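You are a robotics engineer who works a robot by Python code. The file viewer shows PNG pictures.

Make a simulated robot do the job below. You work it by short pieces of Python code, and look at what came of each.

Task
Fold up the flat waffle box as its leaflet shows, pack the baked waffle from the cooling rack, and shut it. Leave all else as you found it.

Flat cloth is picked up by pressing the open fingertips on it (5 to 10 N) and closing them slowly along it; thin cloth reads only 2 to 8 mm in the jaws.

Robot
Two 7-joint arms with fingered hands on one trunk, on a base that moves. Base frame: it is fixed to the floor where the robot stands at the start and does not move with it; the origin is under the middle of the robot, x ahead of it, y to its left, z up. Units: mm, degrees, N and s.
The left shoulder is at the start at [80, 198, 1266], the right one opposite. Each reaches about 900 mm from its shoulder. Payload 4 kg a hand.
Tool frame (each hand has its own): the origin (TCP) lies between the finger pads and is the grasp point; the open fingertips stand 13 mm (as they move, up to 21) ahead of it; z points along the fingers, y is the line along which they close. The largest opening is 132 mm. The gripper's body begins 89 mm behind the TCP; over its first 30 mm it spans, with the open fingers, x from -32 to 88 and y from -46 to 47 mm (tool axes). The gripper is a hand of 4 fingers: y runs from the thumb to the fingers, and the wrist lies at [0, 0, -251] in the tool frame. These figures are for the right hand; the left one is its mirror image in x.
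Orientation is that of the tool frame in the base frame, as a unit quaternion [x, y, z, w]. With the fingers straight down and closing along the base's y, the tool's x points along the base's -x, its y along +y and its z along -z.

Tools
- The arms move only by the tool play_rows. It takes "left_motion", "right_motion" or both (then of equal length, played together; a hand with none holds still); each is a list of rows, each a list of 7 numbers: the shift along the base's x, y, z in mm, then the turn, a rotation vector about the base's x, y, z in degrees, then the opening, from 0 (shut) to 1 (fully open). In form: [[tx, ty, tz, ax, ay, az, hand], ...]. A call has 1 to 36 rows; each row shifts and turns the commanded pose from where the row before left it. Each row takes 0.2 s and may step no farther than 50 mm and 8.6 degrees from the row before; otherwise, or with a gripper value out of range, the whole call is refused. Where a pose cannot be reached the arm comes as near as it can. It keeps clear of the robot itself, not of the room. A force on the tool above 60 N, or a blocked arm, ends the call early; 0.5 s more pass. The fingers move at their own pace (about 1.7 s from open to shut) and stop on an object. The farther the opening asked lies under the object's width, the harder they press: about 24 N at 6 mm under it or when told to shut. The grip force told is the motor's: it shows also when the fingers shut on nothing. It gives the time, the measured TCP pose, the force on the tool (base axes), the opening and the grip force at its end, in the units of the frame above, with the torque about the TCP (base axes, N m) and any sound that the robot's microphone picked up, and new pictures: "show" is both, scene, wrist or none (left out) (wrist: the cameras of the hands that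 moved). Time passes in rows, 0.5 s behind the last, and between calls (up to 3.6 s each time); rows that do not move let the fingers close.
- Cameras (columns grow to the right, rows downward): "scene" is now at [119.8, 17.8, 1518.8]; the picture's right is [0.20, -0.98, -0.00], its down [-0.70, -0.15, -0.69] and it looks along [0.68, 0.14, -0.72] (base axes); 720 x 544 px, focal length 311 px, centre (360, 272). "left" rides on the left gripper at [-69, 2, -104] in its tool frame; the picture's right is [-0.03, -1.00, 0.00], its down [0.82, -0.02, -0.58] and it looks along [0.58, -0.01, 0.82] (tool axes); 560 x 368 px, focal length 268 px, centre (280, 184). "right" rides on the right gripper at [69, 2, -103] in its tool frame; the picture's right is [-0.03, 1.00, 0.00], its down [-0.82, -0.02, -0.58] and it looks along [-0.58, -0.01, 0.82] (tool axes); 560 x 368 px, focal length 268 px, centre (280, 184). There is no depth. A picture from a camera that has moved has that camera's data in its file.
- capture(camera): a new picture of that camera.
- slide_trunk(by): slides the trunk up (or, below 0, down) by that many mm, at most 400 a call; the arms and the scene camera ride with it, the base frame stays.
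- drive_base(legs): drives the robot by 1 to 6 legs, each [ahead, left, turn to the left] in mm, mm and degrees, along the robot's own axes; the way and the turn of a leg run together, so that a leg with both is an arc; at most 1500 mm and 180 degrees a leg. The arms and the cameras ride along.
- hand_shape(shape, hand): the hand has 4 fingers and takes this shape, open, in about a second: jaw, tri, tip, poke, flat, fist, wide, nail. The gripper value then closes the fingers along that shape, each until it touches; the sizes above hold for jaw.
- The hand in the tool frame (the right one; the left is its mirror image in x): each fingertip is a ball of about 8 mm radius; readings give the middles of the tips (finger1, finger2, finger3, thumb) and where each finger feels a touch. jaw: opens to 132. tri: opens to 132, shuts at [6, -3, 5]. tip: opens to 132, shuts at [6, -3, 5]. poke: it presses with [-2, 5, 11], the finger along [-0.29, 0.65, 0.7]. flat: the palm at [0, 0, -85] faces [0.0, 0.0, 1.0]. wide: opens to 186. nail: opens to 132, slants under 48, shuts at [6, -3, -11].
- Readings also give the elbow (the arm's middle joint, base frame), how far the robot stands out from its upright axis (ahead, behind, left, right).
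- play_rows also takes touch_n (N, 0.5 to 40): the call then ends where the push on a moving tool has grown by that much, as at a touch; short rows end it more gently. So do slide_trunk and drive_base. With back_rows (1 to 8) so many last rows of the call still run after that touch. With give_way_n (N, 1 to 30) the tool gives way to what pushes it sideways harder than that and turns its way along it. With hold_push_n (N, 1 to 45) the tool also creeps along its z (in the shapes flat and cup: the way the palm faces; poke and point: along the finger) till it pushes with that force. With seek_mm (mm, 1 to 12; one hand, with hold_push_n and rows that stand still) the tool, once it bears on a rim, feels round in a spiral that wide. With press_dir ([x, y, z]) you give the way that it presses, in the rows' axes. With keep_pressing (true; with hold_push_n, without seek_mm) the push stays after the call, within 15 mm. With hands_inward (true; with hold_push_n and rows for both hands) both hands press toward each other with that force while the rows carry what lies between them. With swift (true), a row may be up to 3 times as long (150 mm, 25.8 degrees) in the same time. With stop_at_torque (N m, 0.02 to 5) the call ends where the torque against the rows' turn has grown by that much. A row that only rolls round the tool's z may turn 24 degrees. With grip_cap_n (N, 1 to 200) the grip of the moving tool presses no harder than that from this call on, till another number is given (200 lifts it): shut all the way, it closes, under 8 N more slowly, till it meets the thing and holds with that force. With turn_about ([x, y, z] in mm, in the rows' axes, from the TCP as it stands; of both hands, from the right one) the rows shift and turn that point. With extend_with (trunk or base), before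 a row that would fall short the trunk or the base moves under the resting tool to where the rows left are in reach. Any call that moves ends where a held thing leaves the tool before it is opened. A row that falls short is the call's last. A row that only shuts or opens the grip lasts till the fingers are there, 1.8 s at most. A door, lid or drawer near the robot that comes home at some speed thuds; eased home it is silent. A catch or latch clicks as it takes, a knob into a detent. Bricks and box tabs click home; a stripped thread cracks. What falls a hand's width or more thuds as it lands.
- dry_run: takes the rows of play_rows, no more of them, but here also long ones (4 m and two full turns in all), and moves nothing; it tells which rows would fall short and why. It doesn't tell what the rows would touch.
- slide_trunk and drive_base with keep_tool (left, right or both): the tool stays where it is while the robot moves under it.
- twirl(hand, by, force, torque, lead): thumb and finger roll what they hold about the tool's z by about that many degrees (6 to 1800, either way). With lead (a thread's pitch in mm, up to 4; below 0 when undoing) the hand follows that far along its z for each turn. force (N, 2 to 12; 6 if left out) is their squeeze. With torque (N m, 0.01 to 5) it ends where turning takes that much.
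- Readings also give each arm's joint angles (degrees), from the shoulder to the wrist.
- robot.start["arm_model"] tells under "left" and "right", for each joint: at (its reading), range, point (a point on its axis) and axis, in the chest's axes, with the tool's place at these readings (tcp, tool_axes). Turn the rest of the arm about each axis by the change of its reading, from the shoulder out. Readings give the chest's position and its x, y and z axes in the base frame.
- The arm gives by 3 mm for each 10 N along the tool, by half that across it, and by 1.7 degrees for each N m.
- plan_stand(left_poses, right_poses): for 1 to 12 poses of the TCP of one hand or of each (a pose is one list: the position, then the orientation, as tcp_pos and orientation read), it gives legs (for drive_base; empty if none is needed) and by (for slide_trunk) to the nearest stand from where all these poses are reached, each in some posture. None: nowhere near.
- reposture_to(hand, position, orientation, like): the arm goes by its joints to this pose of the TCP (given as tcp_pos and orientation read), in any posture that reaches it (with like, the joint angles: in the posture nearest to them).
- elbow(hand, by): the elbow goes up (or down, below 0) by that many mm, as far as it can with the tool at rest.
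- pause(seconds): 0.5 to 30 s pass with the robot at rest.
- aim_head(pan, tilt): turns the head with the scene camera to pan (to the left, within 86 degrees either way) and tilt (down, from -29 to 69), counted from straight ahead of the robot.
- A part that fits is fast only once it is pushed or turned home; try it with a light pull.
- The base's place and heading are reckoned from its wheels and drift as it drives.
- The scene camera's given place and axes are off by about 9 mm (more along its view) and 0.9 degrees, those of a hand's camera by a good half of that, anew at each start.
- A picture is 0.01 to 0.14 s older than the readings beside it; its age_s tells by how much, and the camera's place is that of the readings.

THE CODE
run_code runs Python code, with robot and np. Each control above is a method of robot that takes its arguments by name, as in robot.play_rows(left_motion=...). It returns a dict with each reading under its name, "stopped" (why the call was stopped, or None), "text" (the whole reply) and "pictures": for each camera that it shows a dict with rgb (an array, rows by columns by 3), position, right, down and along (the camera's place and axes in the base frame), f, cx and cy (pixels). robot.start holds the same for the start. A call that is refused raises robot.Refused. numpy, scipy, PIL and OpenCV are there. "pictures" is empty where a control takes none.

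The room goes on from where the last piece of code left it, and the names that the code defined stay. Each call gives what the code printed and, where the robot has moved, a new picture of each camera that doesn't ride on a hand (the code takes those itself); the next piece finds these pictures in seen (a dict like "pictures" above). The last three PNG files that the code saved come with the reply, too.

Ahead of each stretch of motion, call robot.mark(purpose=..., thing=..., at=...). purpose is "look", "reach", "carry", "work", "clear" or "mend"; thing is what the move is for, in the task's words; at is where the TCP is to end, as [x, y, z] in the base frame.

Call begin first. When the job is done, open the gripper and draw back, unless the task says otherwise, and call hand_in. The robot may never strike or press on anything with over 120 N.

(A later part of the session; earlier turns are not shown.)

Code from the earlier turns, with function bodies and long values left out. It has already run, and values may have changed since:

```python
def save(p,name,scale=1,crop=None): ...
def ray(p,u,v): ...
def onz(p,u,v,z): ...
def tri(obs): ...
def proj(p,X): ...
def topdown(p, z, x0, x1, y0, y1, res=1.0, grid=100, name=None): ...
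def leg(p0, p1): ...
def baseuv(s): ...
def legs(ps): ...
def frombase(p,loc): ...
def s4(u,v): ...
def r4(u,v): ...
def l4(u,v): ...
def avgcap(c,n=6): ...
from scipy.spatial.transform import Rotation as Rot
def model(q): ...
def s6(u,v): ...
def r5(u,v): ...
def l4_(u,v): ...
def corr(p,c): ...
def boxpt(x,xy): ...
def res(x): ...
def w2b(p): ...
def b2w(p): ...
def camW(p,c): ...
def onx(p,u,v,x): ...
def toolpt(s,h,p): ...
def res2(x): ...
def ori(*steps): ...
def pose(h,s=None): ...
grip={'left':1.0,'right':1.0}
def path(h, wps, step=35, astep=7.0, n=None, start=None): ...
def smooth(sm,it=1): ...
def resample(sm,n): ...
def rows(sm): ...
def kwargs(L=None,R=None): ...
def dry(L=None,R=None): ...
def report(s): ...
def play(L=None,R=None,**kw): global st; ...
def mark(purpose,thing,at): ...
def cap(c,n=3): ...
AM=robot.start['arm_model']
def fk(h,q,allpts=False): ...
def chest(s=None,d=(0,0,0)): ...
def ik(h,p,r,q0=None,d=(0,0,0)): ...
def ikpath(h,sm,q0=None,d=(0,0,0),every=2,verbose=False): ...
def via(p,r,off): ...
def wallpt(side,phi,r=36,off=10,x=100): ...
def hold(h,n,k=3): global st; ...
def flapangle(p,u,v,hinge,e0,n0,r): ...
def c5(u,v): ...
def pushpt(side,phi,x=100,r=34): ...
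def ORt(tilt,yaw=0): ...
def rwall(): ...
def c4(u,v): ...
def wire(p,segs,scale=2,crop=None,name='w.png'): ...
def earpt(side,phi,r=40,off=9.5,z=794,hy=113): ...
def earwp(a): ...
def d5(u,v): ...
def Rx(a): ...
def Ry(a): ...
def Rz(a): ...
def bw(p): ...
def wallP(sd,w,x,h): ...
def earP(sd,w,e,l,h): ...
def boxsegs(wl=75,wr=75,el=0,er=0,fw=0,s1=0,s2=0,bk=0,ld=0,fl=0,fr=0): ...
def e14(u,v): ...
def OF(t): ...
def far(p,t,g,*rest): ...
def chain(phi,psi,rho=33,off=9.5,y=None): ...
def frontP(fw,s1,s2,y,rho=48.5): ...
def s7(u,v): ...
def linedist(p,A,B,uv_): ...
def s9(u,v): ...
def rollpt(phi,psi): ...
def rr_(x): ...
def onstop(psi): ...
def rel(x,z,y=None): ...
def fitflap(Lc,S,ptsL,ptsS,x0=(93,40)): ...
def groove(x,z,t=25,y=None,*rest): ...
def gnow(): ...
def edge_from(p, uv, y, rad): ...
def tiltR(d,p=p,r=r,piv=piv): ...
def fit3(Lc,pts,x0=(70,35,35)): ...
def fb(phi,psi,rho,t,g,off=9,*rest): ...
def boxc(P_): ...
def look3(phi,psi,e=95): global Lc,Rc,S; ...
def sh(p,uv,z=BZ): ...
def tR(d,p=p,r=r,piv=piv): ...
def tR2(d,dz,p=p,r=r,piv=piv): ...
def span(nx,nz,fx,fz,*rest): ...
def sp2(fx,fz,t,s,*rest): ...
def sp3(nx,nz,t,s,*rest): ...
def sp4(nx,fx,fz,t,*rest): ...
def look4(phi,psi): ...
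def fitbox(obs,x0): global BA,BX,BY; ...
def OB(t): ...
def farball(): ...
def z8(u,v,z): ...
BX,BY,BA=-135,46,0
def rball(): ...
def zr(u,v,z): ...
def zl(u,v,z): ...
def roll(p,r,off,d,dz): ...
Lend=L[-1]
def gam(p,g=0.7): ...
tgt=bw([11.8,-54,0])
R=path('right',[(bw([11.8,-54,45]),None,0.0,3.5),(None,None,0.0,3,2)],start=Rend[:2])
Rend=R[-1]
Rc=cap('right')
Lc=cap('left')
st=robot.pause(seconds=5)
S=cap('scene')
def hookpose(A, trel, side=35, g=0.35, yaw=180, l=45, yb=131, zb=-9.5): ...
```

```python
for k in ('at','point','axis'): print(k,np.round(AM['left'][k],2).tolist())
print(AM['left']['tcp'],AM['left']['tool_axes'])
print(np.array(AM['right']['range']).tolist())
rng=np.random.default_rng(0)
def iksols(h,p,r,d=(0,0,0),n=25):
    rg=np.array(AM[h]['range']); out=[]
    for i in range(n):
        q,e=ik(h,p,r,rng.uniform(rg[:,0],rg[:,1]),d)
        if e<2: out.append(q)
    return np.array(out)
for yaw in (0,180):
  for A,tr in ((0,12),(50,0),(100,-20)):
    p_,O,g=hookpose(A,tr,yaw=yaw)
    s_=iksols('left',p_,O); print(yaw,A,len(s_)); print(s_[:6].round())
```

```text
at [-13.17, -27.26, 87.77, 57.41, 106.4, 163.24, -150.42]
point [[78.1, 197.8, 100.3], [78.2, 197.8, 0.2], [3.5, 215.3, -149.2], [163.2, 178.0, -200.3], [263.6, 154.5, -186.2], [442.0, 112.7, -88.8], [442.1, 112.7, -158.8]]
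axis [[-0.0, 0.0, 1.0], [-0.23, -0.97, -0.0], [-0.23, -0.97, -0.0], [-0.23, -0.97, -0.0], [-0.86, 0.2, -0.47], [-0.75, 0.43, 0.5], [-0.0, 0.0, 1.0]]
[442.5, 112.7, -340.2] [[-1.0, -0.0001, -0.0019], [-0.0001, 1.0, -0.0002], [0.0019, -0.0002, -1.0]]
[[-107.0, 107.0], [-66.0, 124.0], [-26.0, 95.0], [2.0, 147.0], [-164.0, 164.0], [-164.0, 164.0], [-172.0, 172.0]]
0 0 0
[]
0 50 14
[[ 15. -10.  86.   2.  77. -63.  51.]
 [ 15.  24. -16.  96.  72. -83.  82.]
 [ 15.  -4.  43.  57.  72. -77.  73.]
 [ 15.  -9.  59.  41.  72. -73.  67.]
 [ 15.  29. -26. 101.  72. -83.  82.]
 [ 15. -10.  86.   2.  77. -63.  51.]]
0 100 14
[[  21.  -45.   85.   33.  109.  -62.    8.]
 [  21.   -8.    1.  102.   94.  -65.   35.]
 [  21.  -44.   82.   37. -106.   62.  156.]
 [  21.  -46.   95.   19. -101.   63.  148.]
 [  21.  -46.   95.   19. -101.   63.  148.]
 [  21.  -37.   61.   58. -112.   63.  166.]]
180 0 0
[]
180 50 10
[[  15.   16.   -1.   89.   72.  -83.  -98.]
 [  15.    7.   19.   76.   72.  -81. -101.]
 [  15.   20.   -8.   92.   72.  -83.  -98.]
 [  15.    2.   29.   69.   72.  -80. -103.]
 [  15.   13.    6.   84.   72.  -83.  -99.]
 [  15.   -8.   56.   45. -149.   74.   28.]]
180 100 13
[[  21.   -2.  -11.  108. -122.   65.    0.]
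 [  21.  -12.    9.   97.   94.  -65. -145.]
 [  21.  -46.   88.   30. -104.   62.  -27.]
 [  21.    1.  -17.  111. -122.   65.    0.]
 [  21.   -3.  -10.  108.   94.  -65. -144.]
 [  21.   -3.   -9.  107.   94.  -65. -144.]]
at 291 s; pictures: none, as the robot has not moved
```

```python
print(robot.start.keys())
ps=robot.start['pictures']; print(ps.keys())
if 'left' in ps: save(ps['left'],'l.png',2)
print(robot.start['left_fingertips'],robot.start['left_grip_width'])
def prong(A,s,t,yaw=180,l=52,yb=129,zb=-22,half=101,zt=-13):
    O=Rot.from_euler('z',BA,degrees=True)*ori(('z',yaw),('x',-s),('y',-t))
    sgn=1 if yaw==0 else -1
    off=np.array([18*sgn,-sgn*half,zt])
    P_=bw(np.array([211,0,0])+Ry(-A)@np.array([54.6+l,yb,zb]))
    return (P_-O.apply(off),O,1.0)
for d in ((0,0,0),(0,0,-120),(0,0,-220),(100,0,-100)):
  for s,t in ((10,0),(10,15),(20,0),(20,15),(28,0),(28,15),(15,30)):
    o=[]
    q=None
    for A in (0,50,100):
        p_,O,g=prong(A,s,t); q,e=ik('left',p_,O,q,d); o.append((q[4:].round().tolist(),round(e)))
    print(d,s,t,o)
```

```text
dict_keys(['stopped', 'text', 'time', 'left_tcp_pos', 'left_orientation', 'left_force', 'left_torque', 'left_grip_width', 'left_grasp_force', 'left_shape', 'left_fingertips', 'left_joint angles', 'left_elbow', 'right_tcp_pos', 'right_orientation', 'right_force', 'right_torque', 'right_grip_width', 'right_grasp_force', 'right_shape', 'right_fingertips', 'right_joint angles', 'right_elbow', 'trunk travel left (down, up)', 'robot x, y, heading', 'stands out', 'chest position', 'chest axes', 'head pan, tilt', 'pictures', 'arm_model'])
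dict_keys(['scene', 'right', 'left'])
[[-17.9, 74.1, 5.1], [18.2, 74.1, 4.8], [17.9, -74.3, 4.8], [-18.3, -73.9, 4.4]] 131.8
(0, 0, 0) 10 0 [([164.0, 83.0, 55.0], 59), ([162.0, 93.0, 50.0], 14), ([164.0, 89.0, 48.0], 43)]
(0, 0, 0) 10 15 [([164.0, 80.0, 56.0], 43), ([162.0, 99.0, 47.0], 0), ([149.0, 126.0, 35.0], 0)]
(0, 0, 0) 20 0 [([164.0, 93.0, 50.0], 88), ([164.0, 104.0, 44.0], 35), ([150.0, 134.0, 29.0], 0)]
(0, 0, 0) 20 15 [([164.0, 88.0, 52.0], 89), ([164.0, 105.0, 43.0], 40), ([161.0, 123.0, 33.0], 0)]
(0, 0, 0) 28 0 [([164.0, 100.0, 47.0], 117), ([164.0, 112.0, 40.0], 62), ([161.0, 129.0, 30.0], 0)]
(0, 0, 0) 28 15 [([164.0, 95.0, 48.0], 125), ([164.0, 110.0, 39.0], 75), ([164.0, 126.0, 30.0], 22)]
(0, 0, 0) 15 30 [([164.0, 76.0, 60.0], 82), ([164.0, 96.0, 48.0], 45), ([164.0, 112.0, 39.0], 12)]
(0, 0, -120) 10 0 [([161.0, 95.0, 50.0], 22), ([152.0, 114.0, 42.0], 0), ([139.0, 136.0, 30.0], 0)]
(0, 0, -120) 10 15 [([163.0, 98.0, 47.0], 0), ([152.0, 121.0, 39.0], 0), ([138.0, 143.0, 25.0], 0)]
(0, 0, -120) 20 0 [([164.0, 105.0, 44.0], 39), ([164.0, 111.0, 40.0], 0), ([164.0, 108.0, 37.0], 53)]
(0, 0, -120) 20 15 [([164.0, 105.0, 43.0], 39), ([162.0, 120.0, 37.0], 0), ([142.0, 153.0, 19.0], 0)]
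(0, 0, -120) 28 0 [([164.0, 113.0, 40.0], 64), ([164.0, 122.0, 35.0], 16), ([143.0, 156.0, 17.0], 0)]
(0, 0, -120) 28 15 [([164.0, 111.0, 40.0], 74), ([164.0, 124.0, 34.0], 28), ([154.0, 148.0, 22.0], 0)]
(0, 0, -120) 15 30 [([164.0, 98.0, 48.0], 40), ([164.0, 113.0, 41.0], 4), ([153.0, 136.0, 30.0], 0)]
(0, 0, -220) 10 0 [([154.0, 110.0, 45.0], 6), ([147.0, 124.0, 38.0], 0), ([128.0, 151.0, 20.0], 0)]
(0, 0, -220) 10 15 [([153.0, 118.0, 41.0], 0), ([141.0, 138.0, 31.0], 0), ([127.0, 157.0, 16.0], 0)]
(0, 0, -220) 20 0 [([164.0, 109.0, 41.0], 14), ([158.0, 121.0, 37.0], 0), ([140.0, 148.0, 22.0], 0)]
(0, 0, -220) 20 15 [([164.0, 116.0, 38.0], 2), ([151.0, 140.0, 29.0], 0), ([132.0, 164.0, 11.0], 0)]
(0, 0, -220) 28 0 [([164.0, 121.0, 37.0], 30), ([159.0, 133.0, 31.0], 0), ([141.0, 158.0, 15.0], 0)]
(0, 0, -220) 28 15 [([164.0, 122.0, 35.0], 36), ([162.0, 134.0, 31.0], 0), ([142.0, 164.0, 12.0], 0)]
(0, 0, -220) 15 30 [([164.0, 111.0, 42.0], 8), ([155.0, 130.0, 35.0], 0), ([134.0, 161.0, 15.0], 0)]
(100, 0, -100) 10 0 [([145.0, 127.0, 35.0], 0), ([129.0, 149.0, 20.0], 0), ([118.0, 162.0, 8.0], 0)]
(100, 0, -100) 10 15 [([155.0, 115.0, 39.0], 0), ([143.0, 136.0, 29.0], 0), ([131.0, 153.0, 15.0], 0)]
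(100, 0, -100) 20 0 [([157.0, 122.0, 34.0], 0), ([142.0, 146.0, 22.0], 0), ([130.0, 161.0, 8.0], 0)]
(100, 0, -100) 20 15 [([164.0, 116.0, 35.0], 4), ([150.0, 142.0, 25.0], 0), ([133.0, 164.0, 7.0], 0)]
(100, 0, -100) 28 0 [([164.0, 122.0, 32.0], 6), ([145.0, 152.0, 18.0], 0), ([135.0, 164.0, 6.0], 0)]
(100, 0, -100) 28 15 [([164.0, 122.0, 31.0], 37), ([161.0, 137.0, 26.0], 0), ([142.0, 164.0, 7.0], 0)]
(100, 0, -100) 15 30 [([164.0, 107.0, 41.0], 25), ([160.0, 124.0, 34.0], 0), ([146.0, 149.0, 19.0], 0)]
at 291 s; pictures: l.png
```

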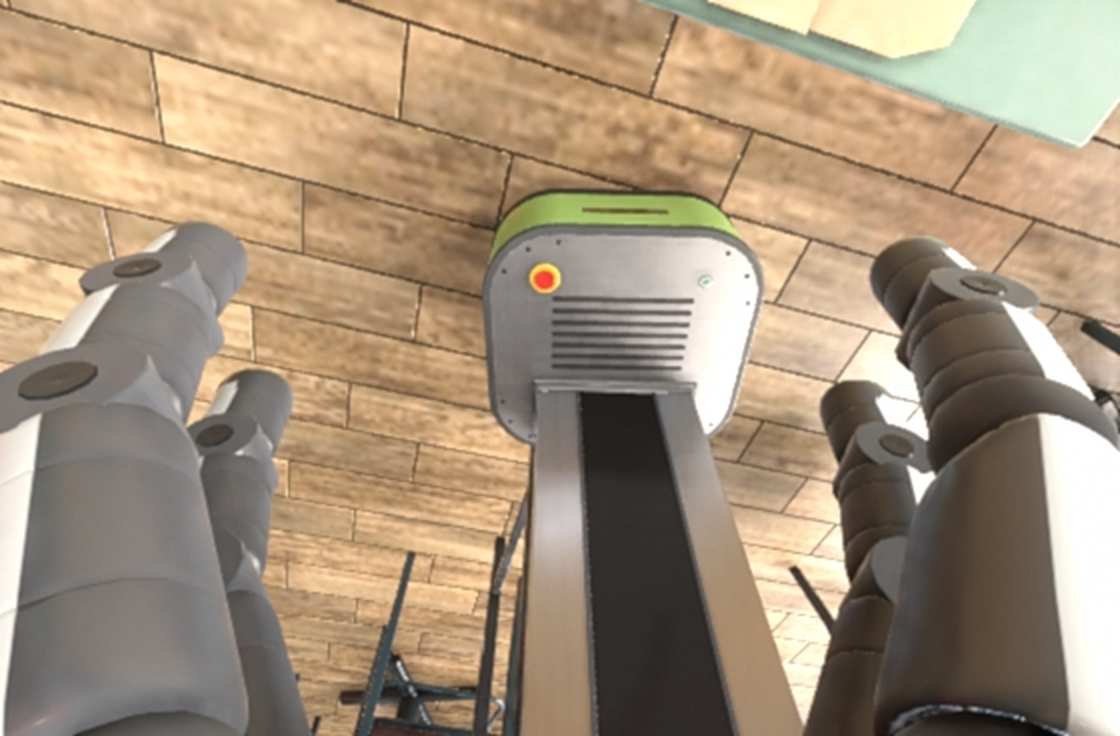

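```python
def ikb(h,p,r,d,seeds):
    best=(None,1e9)
    for q0 in seeds:
        q,e=ik(h,p,r,q0,d)
        if q[5]>20 and e<best[1]: best=(q,e)
        if best[1]<1: break
    return best
def seeds(j7): return [[0,-25,50,90,120,140,j7],[0,10,0,100,130,130,j7],[0,-50,90,40,130,120,j7],[0,30,-20,70,150,110,j7]]
def lidpt(a,th,l,h,phi,sd):
    H2=np.array([211,0,0])+Ry(-a)@np.array([54.6,0,0])
    RL=Ry(-(180-th))
    return bw(H2+RL@(np.array([l,sd*103.5,0])+Rx(sd*phi)@np.array([0,sd*h,0])))
def pinchO(t,tw,sd): return Rot.from_euler('z',BA,degrees=True)*ori(('z',90+sd*tw),('y',-t))
for d in ((0,0,0),(0,0,-100),(0,0,-200),(60,0,-60),(60,0,-140),(100,0,0),(100,0,-100),(130,0,-60)):
    o={}
    p_,O,g=prong(0,18,8); o['pr0']=ikb('left',p_,O,d,seeds(40))[1]
    p_,O,g=prong(100,10,10); o['pr100']=ikb('left',p_,O,d,seeds(20))[1]
    o['hold']=ikb('right',bw([60,0,14]),OB(0),d,seeds(-20))[1]
    o['waf']=ikb('right',np.array([-50,-345,790]),ori(('z',50)),d,seeds(-20))[1]
    for sd,h in((1,'left'),(-1,'right')):
        o[h[0]+'p0']=ikb(h,lidpt(75,97,168,25,0,sd),pinchO(0,0,sd),d,seeds(-30))[1]
        o[h[0]+'p1']=ikb(h,lidpt(85,80,168,25,95,sd),pinchO(10,100,sd),d,seeds(30*sd))[1]
        o[h[0]+'p2']=ikb(h,lidpt(90,28,168,25,90,sd),pinchO(45,90,sd),d,seeds(30*sd))[1]
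        o[h[0]+'p3']=ikb(h,lidpt(90,28,168,25,90,sd),pinchO(60,90,sd),d,seeds(30*sd))[1]
    print(d,{k:round(v) for k,v in o.items()})
```

```text
(0, 0, 0) {'pr0': 77, 'pr100': 0, 'hold': 0, 'waf': 0, 'lp0': 0, 'lp1': 0, 'lp2': 0, 'lp3': 0, 'rp0': 0, 'rp1': 0, 'rp2': 0, 'rp3': 0}
(0, 0, -100) {'pr0': 34, 'pr100': 0, 'hold': 0, 'waf': 0, 'lp0': 0, 'lp1': 11, 'lp2': 0, 'lp3': 0, 'rp0': 0, 'rp1': 0, 'rp2': 0, 'rp3': 0}
(0, 0, -200) {'pr0': 0, 'pr100': 0, 'hold': 0, 'waf': 12, 'lp0': 27, 'lp1': 42, 'lp2': 0, 'lp3': 0, 'rp0': 8, 'rp1': 16, 'rp2': 0, 'rp3': 0}
(60, 0, -60) {'pr0': 16, 'pr100': 0, 'hold': 0, 'waf': 0, 'lp0': 0, 'lp1': 23, 'lp2': 0, 'lp3': 0, 'rp0': 0, 'rp1': 8, 'rp2': 0, 'rp3': 0}
(60, 0, -140) {'pr0': 0, 'pr100': 0, 'hold': 0, 'waf': 0, 'lp0': 24, 'lp1': 75, 'lp2': 0, 'lp3': 0, 'rp0': 17, 'rp1': 54, 'rp2': 0, 'rp3': 0}
(100, 0, 0) {'pr0': 26, 'pr100': 0, 'hold': 0, 'waf': 0, 'lp0': 0, 'lp1': 0, 'lp2': 0, 'lp3': 0, 'rp0': 0, 'rp1': 0, 'rp2': 0, 'rp3': 0}
(100, 0, -100) {'pr0': 0, 'pr100': 0, 'hold': 0, 'waf': 0, 'lp0': 33, 'lp1': 65, 'lp2': 0, 'lp3': 4, 'rp0': 9, 'rp1': 54, 'rp2': 0, 'rp3': 0}
(130, 0, -60) {'pr0': 0, 'pr100': 0, 'hold': 0, 'waf': 0, 'lp0': 44, 'lp1': 42, 'lp2': 4, 'lp3': 0, 'rp0': 21, 'rp1': 37, 'rp2': 0, 'rp3': 0}
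at 291 s; pictures: none, as the robot has not moved
```

```python
def prong(A,s,t,psi=0,l=52,yb=146,zb=0,off=(18,88,-47),yaw=180):
    # contact point on the back of the near inner finger's middle link
    O=Rot.from_euler('z',BA,degrees=True)*ori(('z',yaw+psi),('x',-s),('y',-t))
    sgn=1 if yaw==0 else -1
    o_=np.array([off[0]*sgn,-sgn*off[1],off[2]])
    P_=bw(np.array([211,0,0])+Ry(-A)@np.array([54.6+l,yb,zb]))
    return (P_-O.apply(o_),O,1.0)
for d in ((0,0,0),(0,0,-50),(0,0,-100)):
  for psi in (0,20,35):
    o=[]
    for s,t in ((0,10),(0,20),(0,30),(-5,25),(5,15),(5,25)):
        p_,O,g=prong(0,s,t,psi); q,e=ikb('left',p_,O,d,seeds(50)); o.append((s,t,round(e),int(q[4]) if q is not None else None))
    print(d,psi,o)
p_,O,g=prong(0,0,20,30); print(p_,O.apply([0,1,0]),O.apply([0,0,1]),O.apply([1,0,0]))
```

```text
(0, 0, 0) 0 [(0, 10, 25, 162), (0, 20, 8, 163), (0, 30, 14, 163), (-5, 25, 0, 159), (5, 15, 30, 163), (5, 25, 33, 163)]
(0, 0, 0) 20 [(0, 10, 5, 162), (0, 20, 0, 163), (0, 30, 12, 163), (-5, 25, 0, 158), (5, 15, 16, 163), (5, 25, 29, 163)]
(0, 0, 0) 35 [(0, 10, 0, 158), (0, 20, 0, 162), (0, 30, 11, 163), (-5, 25, 0, 157), (5, 15, 7, 163), (5, 25, 25, 163)]
(0, 0, -50) 0 [(0, 10, 8, 160), (0, 20, 0, 160), (0, 30, 0, 163), (-5, 25, 0, 155), (5, 15, 9, 163), (5, 25, 15, 163)]
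(0, 0, -50) 20 [(0, 10, 0, 155), (0, 20, 0, 158), (0, 30, 0, 163), (-5, 25, 0, 154), (5, 15, 0, 163), (5, 25, 11, 163)]
(0, 0, -50) 35 [(0, 10, 0, 152), (0, 20, 0, 157), (0, 30, 0, 163), (-5, 25, 0, 154), (5, 15, 0, 161), (5, 25, 8, 163)]
(0, 0, -100) 0 [(0, 10, 0, 154), (0, 20, 0, 156), (0, 30, 0, 160), (-5, 25, 0, 151), (5, 15, 0, 160), (5, 25, 0, 163)]
(0, 0, -100) 20 [(0, 10, 0, 149), (0, 20, 0, 154), (0, 30, 0, 160), (-5, 25, 0, 150), (5, 15, 0, 157), (5, 25, 0, 163)]
(0, 0, -100) 35 [(0, 10, 0, 147), (0, 20, 0, 153), (0, 30, 0, 160), (-5, 25, 0, 150), (5, 15, 0, 156), (5, 25, 0, 162)]
[173.  285.6 707.6] [ 0.5 -0.9  0.2] [ 0.3  0.  -0.9] [0.8 0.5 0.3]
at 291 s; pictures: none, as the robot has not moved
```

```python
def prong(A,s,t,psi=0,l=52,yb=146,zb=0,off=(18,88,-47),yaw=0):
    O=Rot.from_euler('z',BA,degrees=True)*ori(('z',yaw+psi),('x',-s),('y',-t))
    sgn=1 if yaw==0 else -1
    o_=np.array([off[0]*sgn,-sgn*off[1],off[2]])
    P_=bw(np.array([211,0,0])+Ry(-A)@np.array([54.6+l,yb,zb]))
    return (P_-O.apply(o_),O,1.0)
pp,Op,_=prong(0,0,14,30)
pre=pp+np.array([-25,22,85])
L=path('left',[(Lend[0]+[0,0,20],None,0.0,5),(Lend[0]+[8,8,62],None,0.15,22),(np.array([10,235,875]),ori(('z',58),('y',-8)),0.7,32),(pre,Op,1.0,32)],start=Lend[:2])
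L=L[:5]+smooth(L[4:],2)[1:]
R=path('right',[(Rend[0]+[0,0,20],None,0.0,5),(bw([20,-50,92]),OB(3),0.0,16),(bw([80,-22,88]),OB(10),0.0,24),(bw([85,-12,26]),OB(12),0.0,22),(bw([85,-12,2]),OB(12),0.0,5)],start=Rend[:2])
R=R[:5]+smooth(R[4:-5],1)[1:]+R[-5:]
print(len(L),len(R),pp,pre)
n=max(len(L),len(R))
def pad(sm,n): return sm+[sm[-1]]*(n-len(sm))
L=pad(L,n);R=pad(R,n)
dry(L,R)
q=None
print(ikpath('left',L+[prong(0,0,14,30),prong(30,0,12,25),prong(60,0,8,18),prong(108,0,4,12)],every=3,verbose=True))
```

```text
19 18 [167.4 285.5 709. ] [142.4 307.5 794. ]
every row is in reach
left fingertips at the last pose, as now bent (base frame): [[397.0, 233.0, 794.0], [406.0, 200.0, 785.0], [417.0, 203.0, 786.0], [406.0, 236.0, 794.0]]
right fingertips at the last pose, as now bent (base frame): [[635.0, -40.0, 759.0], [600.0, -31.0, 759.0], [602.0, -22.0, 759.0], [638.0, -32.0, 758.0]]
[-122.8   96.5  807.5] [-18. -23.  45.  91. 118. 150. -43.] 0.0
[-122.8   96.5  822.5] [-18. -25.  50.  89. 115. 154. -46.] 0.0
[-108.5  111.2  862. ] [-14. -29.  66.  80. 109. 161. -55.] 0.0
[-52.4 169.8 872.2] [ -4. -22.  65.  74. 116. 151. -73.] 0.0
[ 10.5 231.4 869.6] [  5. -10.  59.  67. 128. 139. -89.] 0.0
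[ 76.2 271.2 834.5] [  9.   5.  46.  57. 140. 120. -95.] 0.0
[142.4 307.5 794. ] [  12.   22.   30.   44.  152.  100. -101.] 0.0
[126.8 288.7 805.9] [  10.   23.   34.   40.  146.  109. -115.] 0.0
[ 46.6 287.7 815.9] [  11.    3.   52.   49.  137.  124. -131.] 0.0
(array([  11.5,    2.7,   51.8,   48.6,  137.5,  123.8, -130.6]), np.float64(0.007612237924067048))
at 291 s; pictures: scene
```

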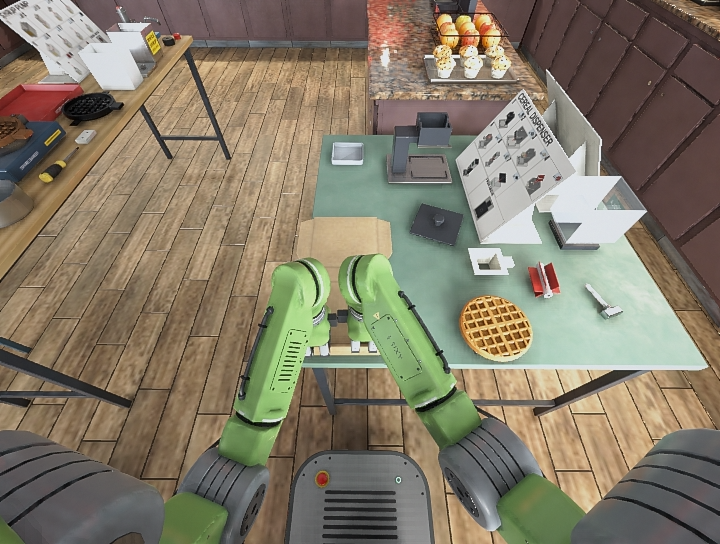

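```python
mark('reach','lid flap (right hand holds the box floor)',pre)
play(L,R); Lend=L[-1]; Rend=R[-1]
if st['stopped'] is None:
    st=robot.hand_shape(shape='wide',hand='left'); grip['left']=1.0; report(st); print(st['left_fingertips'])
Lc=cap('left');S=cap('scene');Rc=cap('right')
save(gam(Lc),'l.png',2);save(gam(Rc),'r.png',2);save(S,'s.png',4,(220,180,460,400))
```

```text
t 295.5 stopped: None
left [142.2 309.5 790.6] z [0.24, 0.01, -0.97] F [-0.4 -0.1  0.5] T [0.01, -0.01, 0.01] w 131.5 gf 0.1 j [12.7, 20.5, 31.0, 45.0, 151.6, 99.6, -101.5]
right [-39.4  38.5 776.5] z [0.22, 0.02, -0.98] F [-6.9 -6.1 29.5] T [-0.08, 0.01, -0.05] w 0.0 gf 24.3 j [-35.1, -10.3, 49.1, 62.6, 138.0, 110.3, -2.9]
  > left joints allow a turn about the tool's z of: [70.0, -270.0]
  > right joints allow a turn about the tool's z of: [180.0, -180.0]
t 296.4 stopped: None
left [142.1 309.6 790.8] z [0.24, 0.01, -0.97] F [ 0.2  0.3 -0.3] T [0.03, 0.01, -0.02] w 185.8 gf 0.0 j [12.7, 20.4, 31.1, 45.0, 151.6, 99.7, -101.4]
right [-39.4  38.5 776.5] z [0.22, 0.02, -0.98] F [-6.9 -6.3 28.9] T [-0.11, 0.04, -0.02] w 0.0 gf 24.2 j [-35.1, -10.3, 49.1, 62.6, 138.0, 110.3, -2.9]
[[-17.8, 102.3, -12.1], [18.5, 101.9, -12.3], [17.6, -101.6, -11.6], [-18.9, -101.6, -13.3]]
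at 296 s; pictures: scene, l.png, r.png, s.png
```

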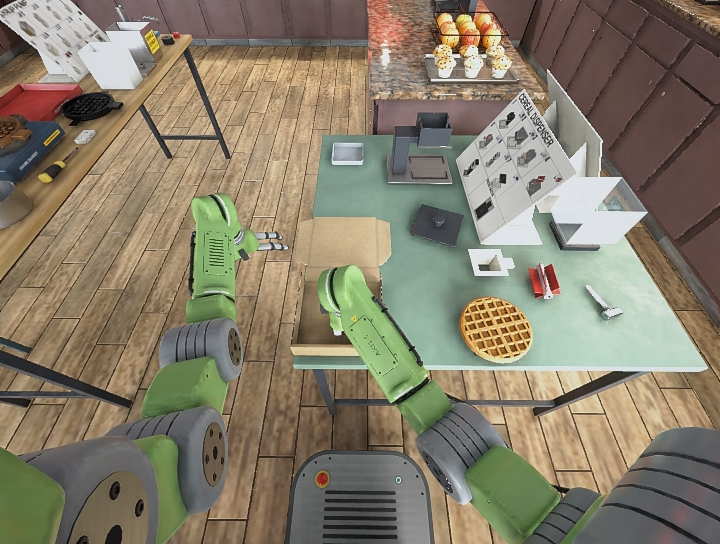

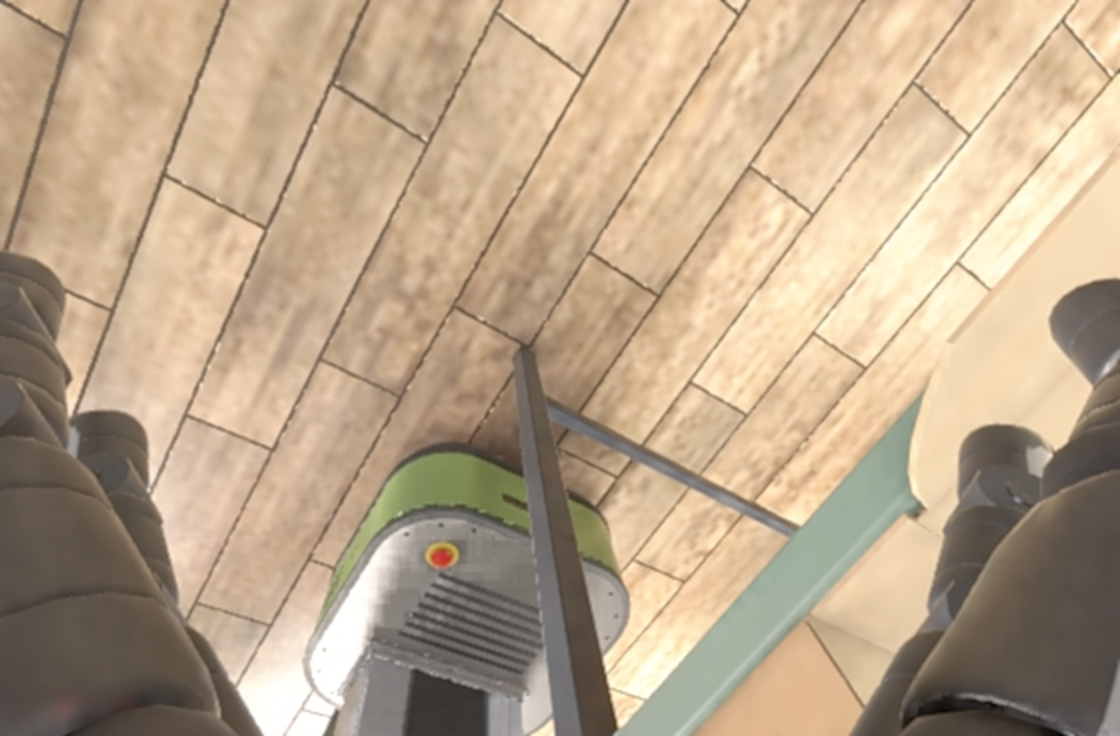

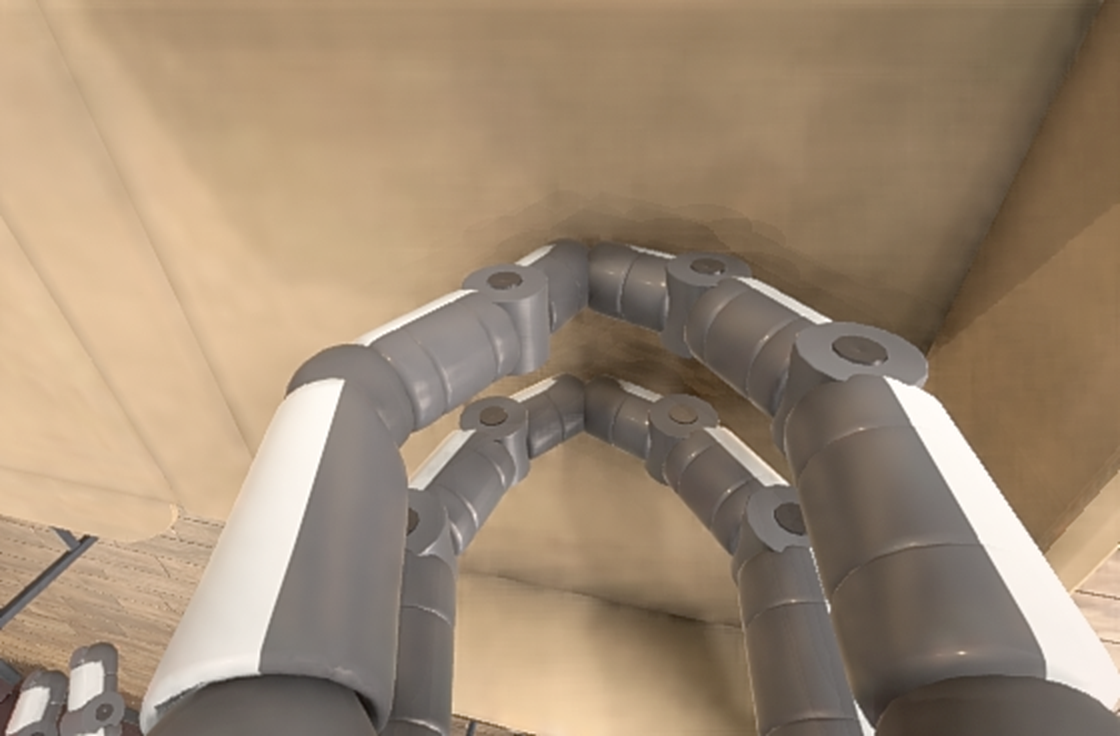

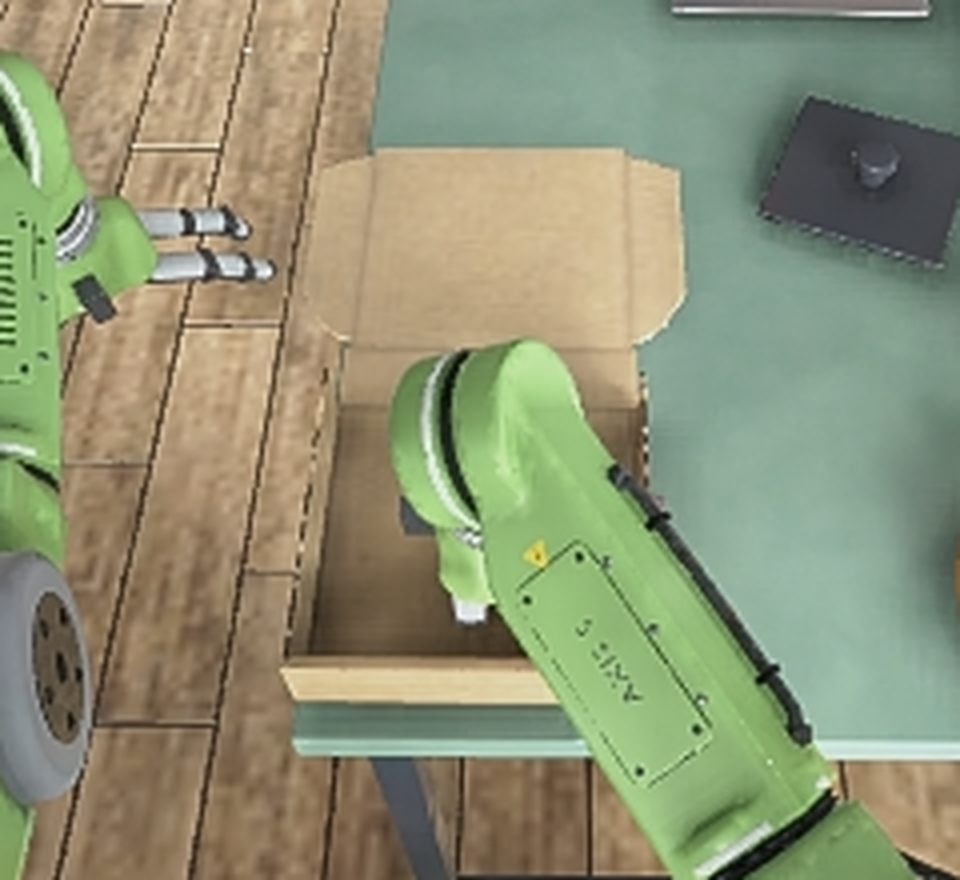

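```python
for nm,uv in [('flap l50',(948/2,343/2)),('flap edge',(1100/2,168/2)),('flap l12',(909/2,478/2)),('notch',(917/2,513/2)),('hinge1',(806/2,621/2))]:
    print(nm,onz(Lc,uv[0],uv[1],762).round(1),sh(Lc,uv,762))
for uv in [(905/2,495/2),(680/2,730/2)]: print('table edge',onz(Lc,uv[0],uv[1],760).round(1))
for uv in [(220+374/4,180+149/4),(220+624/4,180+149/4),(220+680/4,180+170/4),(220+687/4,180+297/4),(220+320/4,180+169/4),(220+342/4,180+403/4),(220+640/4,180+408/4)]:
    print(onz(S,uv[0],uv[1],762).round(1),sh(S,uv,762))
print(sh(S,(220+282/4,180+667/4),815))
def toolpt(pic,h,uv,x):
    p_,r_=pose(h); o=r_.inv().apply(pic['position']-p_); d_=r_.inv().apply(ray(pic,*uv)); return (o+d_*(x-o[0])/d_[0]).round(1)
print(toolpt(Lc,'left',(1018/2,492/2),9),toolpt(Lc,'left',(113/2,472/2),9),toolpt(Lc,'left',(940/2,608/2),7),toolpt(Lc,'left',(5/2,400/2),-27))
wire(Lc,boxsegs(90,90,90,90,90,90,90),2,None,'l.png')
wire(S,boxsegs(90,90,90,90,90,90,90),4,(220,180,460,400),'s.png')
```

```text
flap l50 [195.8 197.3 762. ] [328.  142.5   0.5]
flap edge [254.8 197.7 762. ] [387.  141.8   0.5]
flap l12 [154.2 170.8 762. ] [285.9 116.9   0.5]
notch [145.  156.5 762. ] [276.4 102.7   0.5]
hinge1 [ 87.3 159.4 762. ] [218.7 106.7   0.5]
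table edge [148.1 164.2 760. ]
table edge [ 14.7 166.1 760. ]
[346.3 157.9 762. ] [477.7 100.2   0.5]
[347.1 -49.7 762. ] [ 474.4 -107.5    0.5]
[323.3 -95.  762. ] [ 449.7 -152.2    0.5]
[190.9 -93.  762. ] [ 317.4 -147.6    0.5]
[323.4 200.2 762. ] [455.6 142.9   0.5]
[ 94.  159.2 762. ] [225.5 106.4   0.5]
[ 90.3 -53.6 762. ] [ 217.6 -106.2    0.5]
[  7.9 116.3  53.5]
[[  9.   75.6 -26. ]
 [-65.    1.2 -99.9]] [[  9.   75.6 -26. ]
 [-65.    2.1 -99.9]] [[  7.   73.6 -28. ]
 [-65.    1.3 -99.9]] [[-27.   39.6 -62. ]
 [-64.9   1.9 -99.9]]
at 296 s; pictures: l.png, s.png
```

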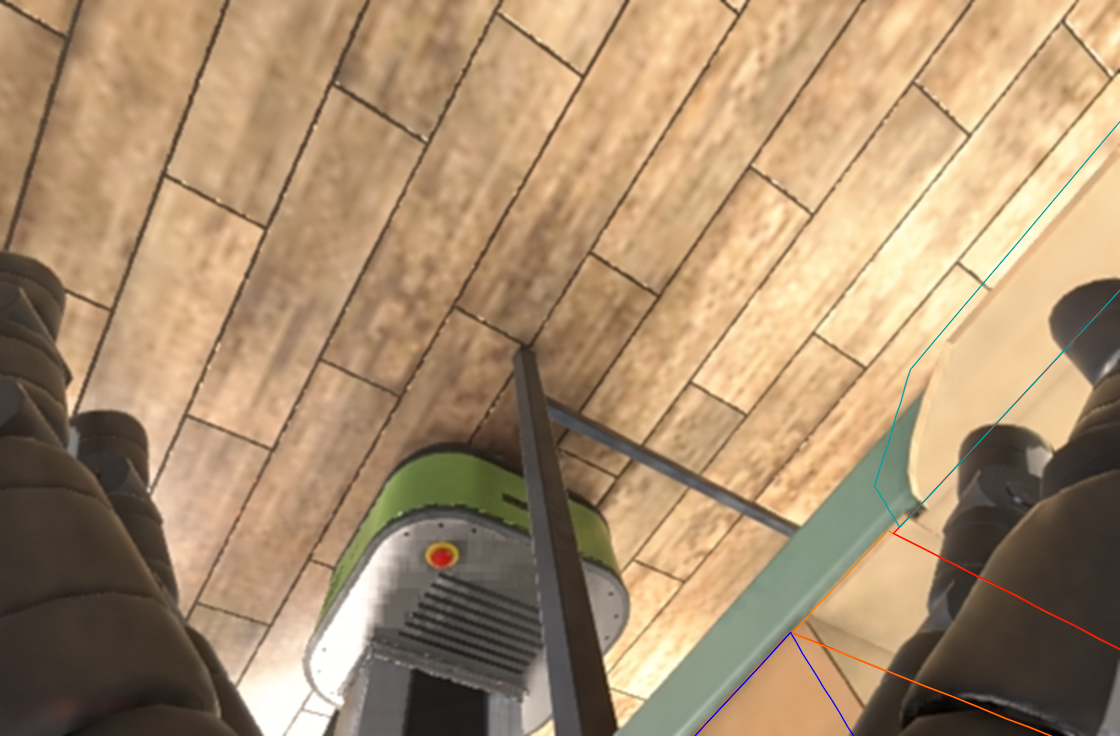

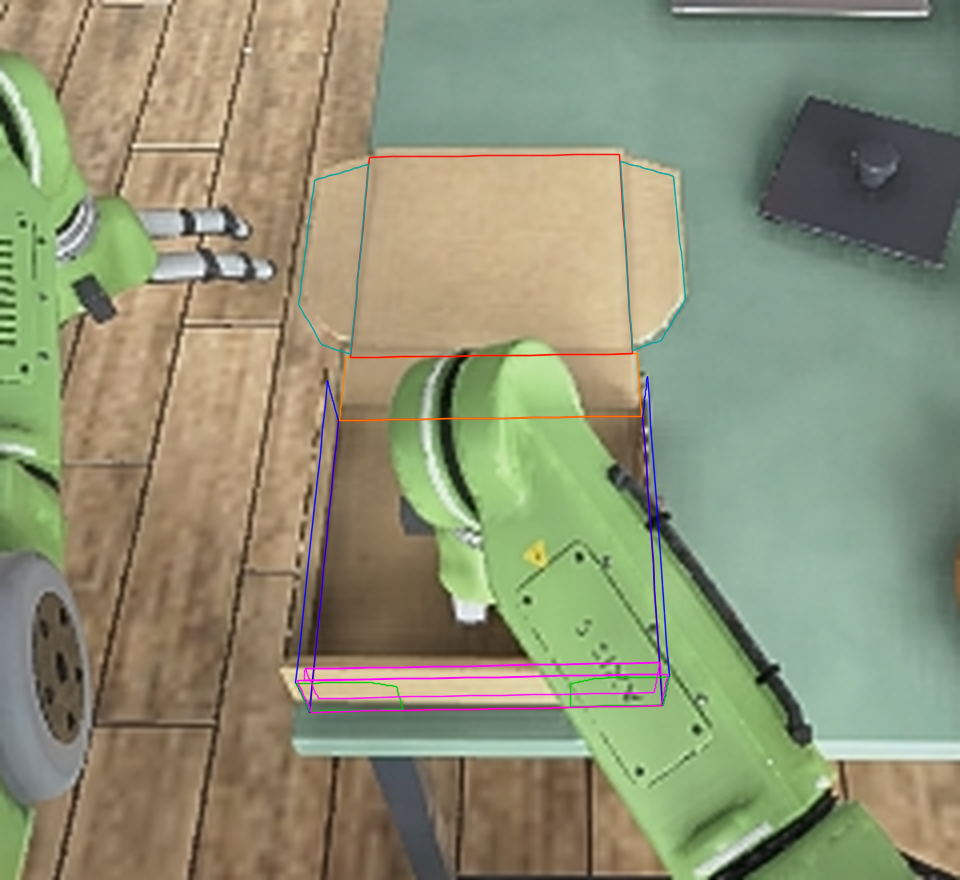

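```python
def toolpt(pic,h,uv,x):
    p_,r_=pose(h); o=r_.inv().apply(pic['position']-p_); d_=r_.inv().apply(ray(pic,*uv)[1]); return (o+d_*(x-o[0])/d_[0]).round(1)
print(toolpt(Lc,'left',(1018/2,492/2),9),toolpt(Lc,'left',(113/2,472/2),9),toolpt(Lc,'left',(940/2,608/2),7),toolpt(Lc,'left',(5/2,400/2),-27),toolpt(Lc,'left',(5/2,297/2),-27))
fitbox([(Lc,[315.6,146.5,1],(948/2,343/2),1),(Lc,[211,108,1],(806/2,621/2),1),(Lc,[265.6,105,1],(917/2,513/2),.5),
 (S,[469,103.5,1],(220+374/4,180+149/4),1),(S,[469,-103.5,1],(220+624/4,180+149/4),1),(S,[-1,109,53],(220+282/4,180+667/4),1),(S,[211,-108,1],(220+640/4,180+408/4),1)],[BX,BY,BA])
wire(Lc,boxsegs(90,90,90,90,90,90,90),2,None,'l.png')
```

```text
[  9.  -85.9 -30.9] [  9.   81.8 -30.2] [  7.  -55.7 -55.7] [-27.   61.4 -53.9] [-27.   81.1 -30.5]
[-122.3   55.3   -0.6] [-1.5  0.7  1.1 -2.4 -0.4  0.3  1.3 -0.4  1.1  0.2  0.4 -0.5  0.6  0.7]
at 296 s; pictures: l.png
```

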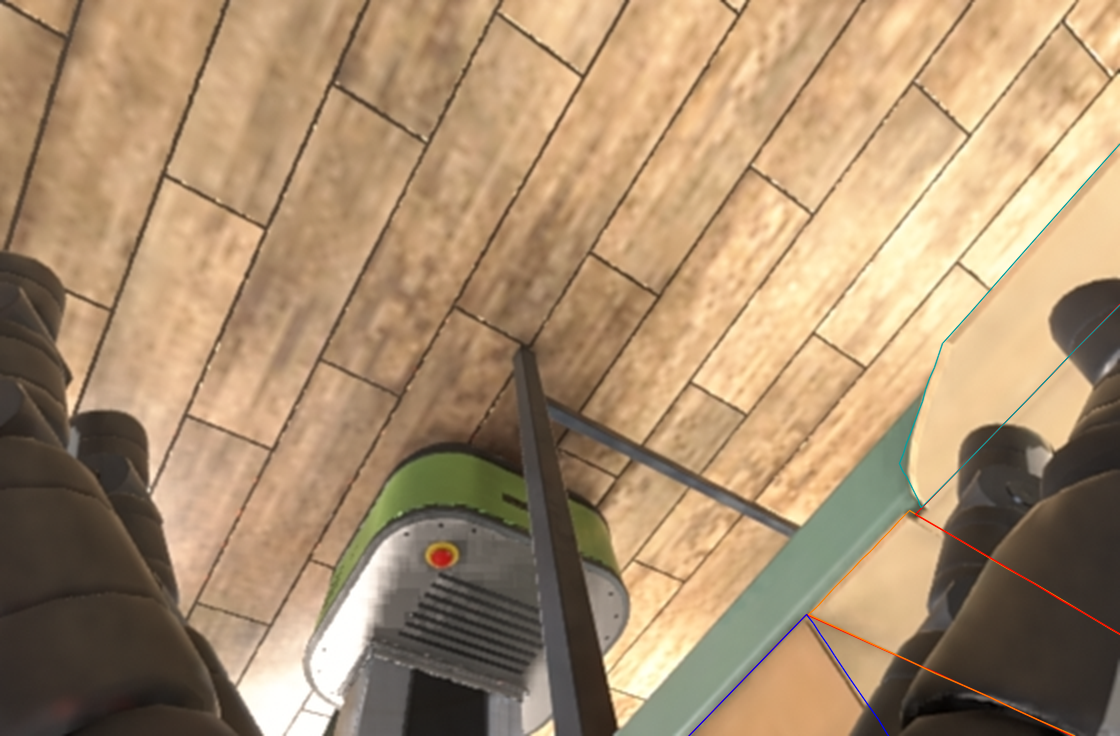

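```python
OFF=(18,82,-46)
def PA(A,zb=0):
    f=min(1,max(0,A/80)); return prong(A,0,14-9*f,30-18*f,l=56,yb=145.5,zb=zb,off=OFF)
p0,O0,_=PA(0,-7)
fd=O0.apply([0,-0.707,0.707]); print(fd)
L=path('left',[(p0-fd*62,O0,1.0,22),(p0,O0,1.0,16)],start=Lend[:2])
L=smooth(L,1)
L+=[PA(A,-1) for A in (2,6,10,15,20,25,30,35,40,45)]
fing=np.array([[102,-12],[93,-21],[84,-30.5],[71,-43],[58,-55]])
for s_ in L[:11]:
    print([boxc(s_[0]+s_[1].apply([x,-f[0],f[1]])).round().tolist() for x in (18,) for f in fing[[0,2,4]]], boxc(s_[0]+s_[1].apply([-18,-102,-12])).round().tolist())
print(len(L)); dry(L)
print(ikpath('left',L+[PA(A) for A in range(50,111,10)],every=3,verbose=True))
```

```text
[ 0.5 -0.6 -0.6]
[[296.0, 159.0, 53.0], [283.0, 174.0, 68.0], [264.0, 196.0, 89.0]] [326.0, 178.0, 60.0]
[[300.0, 161.0, 35.0], [287.0, 176.0, 51.0], [268.0, 199.0, 71.0]] [330.0, 180.0, 43.0]
[[304.0, 164.0, 17.0], [291.0, 179.0, 33.0], [272.0, 201.0, 54.0]] [334.0, 182.0, 25.0]
[[308.0, 163.0, 2.0], [295.0, 179.0, 18.0], [277.0, 201.0, 38.0]] [339.0, 181.0, 9.0]
[[316.0, 157.0, -10.0], [302.0, 172.0, 6.0], [284.0, 195.0, 27.0]] [346.0, 175.0, -2.0]
[[324.0, 147.0, -19.0], [310.0, 163.0, -3.0], [292.0, 185.0, 17.0]] [354.0, 165.0, -11.0]
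[[332.0, 138.0, -28.0], [318.0, 153.0, -12.0], [300.0, 176.0, 8.0]] [362.0, 156.0, -21.0]
[[340.0, 128.0, -38.0], [326.0, 144.0, -22.0], [308.0, 166.0, -1.0]] [370.0, 146.0, -30.0]
[[339.0, 128.0, -28.0], [326.0, 144.0, -12.0], [308.0, 166.0, 9.0]] [370.0, 146.0, -20.0]
[[338.0, 128.0, -20.0], [326.0, 144.0, -4.0], [308.0, 167.0, 17.0]] [369.0, 145.0, -13.0]
[[337.0, 128.0, -13.0], [324.0, 144.0, 3.0], [307.0, 167.0, 24.0]] [368.0, 145.0, -6.0]
18
every row is in reach
left fingertips at the last pose, as now bent (base frame): [[335.0, 243.0, 801.0], [338.0, 207.0, 796.0], [541.0, 220.0, 805.0], [537.0, 255.0, 812.0]]
[142.4 307.5 794. ] [  13.   21.   31.   44.  152.  100. -101.] 0.0
[157.5 312.7 743. ] [ 13.  31.  19.  36. 158.  86. -98.] 0.0
[180.3 287.  713. ] [ 10.  46.   4.  25. 163.  72. -91.] 0.0
[188.9 278.  721.9] [  9.  51.   0.  22. 163.  71. -90.] 0.0
[186.1 279.2 749.5] [  9.  45.   9.  26. 159.  81. -97.] 0.0
[176.3 280.3 776.3] [   9.   39.   18.   29.  154.   91. -104.] 0.0
[159.7 281.2 799.4] [   9.   33.   27.   32.  150.  101. -111.] 0.0
[114.9 282.2 824.6] [  10.   20.   42.   36.  143.  115. -126.] 0.0
[ 57.9 282.8 819.7] [  11.    3.   53.   47.  139.  121. -130.] 0.0
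[ 57.9 282.8 819.7] [  11.    3.   53.   47.  139.  121. -130.] 0.0
(array([  11. ,    3. ,   52.8,   46.7,  139.4,  121.1, -130.2]), np.float64(0.019472482753885488))
at 296 s; pictures: scene
```

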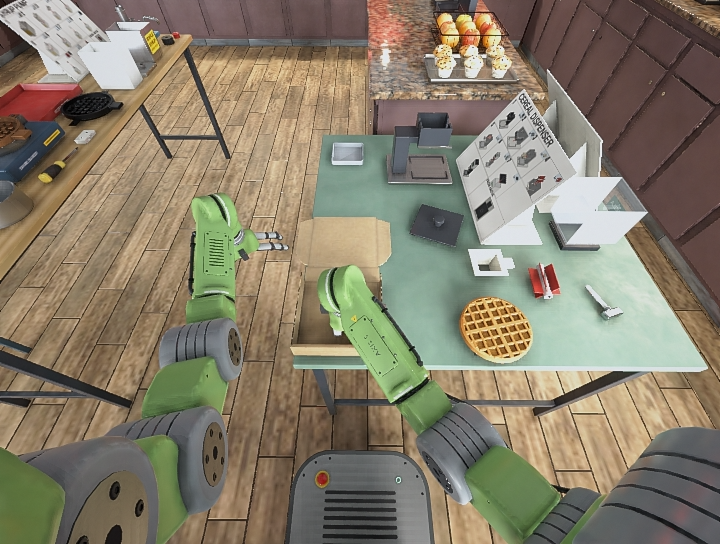

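```python
L+=[PA(A,-1) for A in (50,55,60,65,70,75,80,85,90,94,98,101)]
mark('work','back wall and lid: fold up',L[-1][0])
play(L); Lend=L[-1]
Lc=cap('left');S=cap('scene');Rc=cap('right')
save(gam(Lc),'l.png',2);save(gam(Rc),'r.png',2);save(S,'s.png',4,(220,160,460,400))
```

```text
t 302.8 stopped: None
left [ 77.4 284.2 823.1] z [0.08, 0.01, -1.0] F [ 7.8  0.8 -1.8] T [0.01, 0.08, 0.86] w 185.8 gf 0.1 j [10.5, 6.3, 55.4, 39.3, 140.3, 118.5, -126.9]
right [-38.9  39.8 775.2] z [0.22, 0.02, -0.98] F [-7.6 -3.  29.8] T [-0.07, 0.06, -0.04] w 0.0 gf 24.0 j [-35.1, -10.6, 49.6, 62.8, 137.8, 110.9, -3.4]
  > left_touch: [-, -, [23.9, -102.5, -12.3], -]
  > left joints allow a turn about the tool's z of: [30.0, -310.0]
at 303 s; pictures: scene, l.png, r.png, s.png
```

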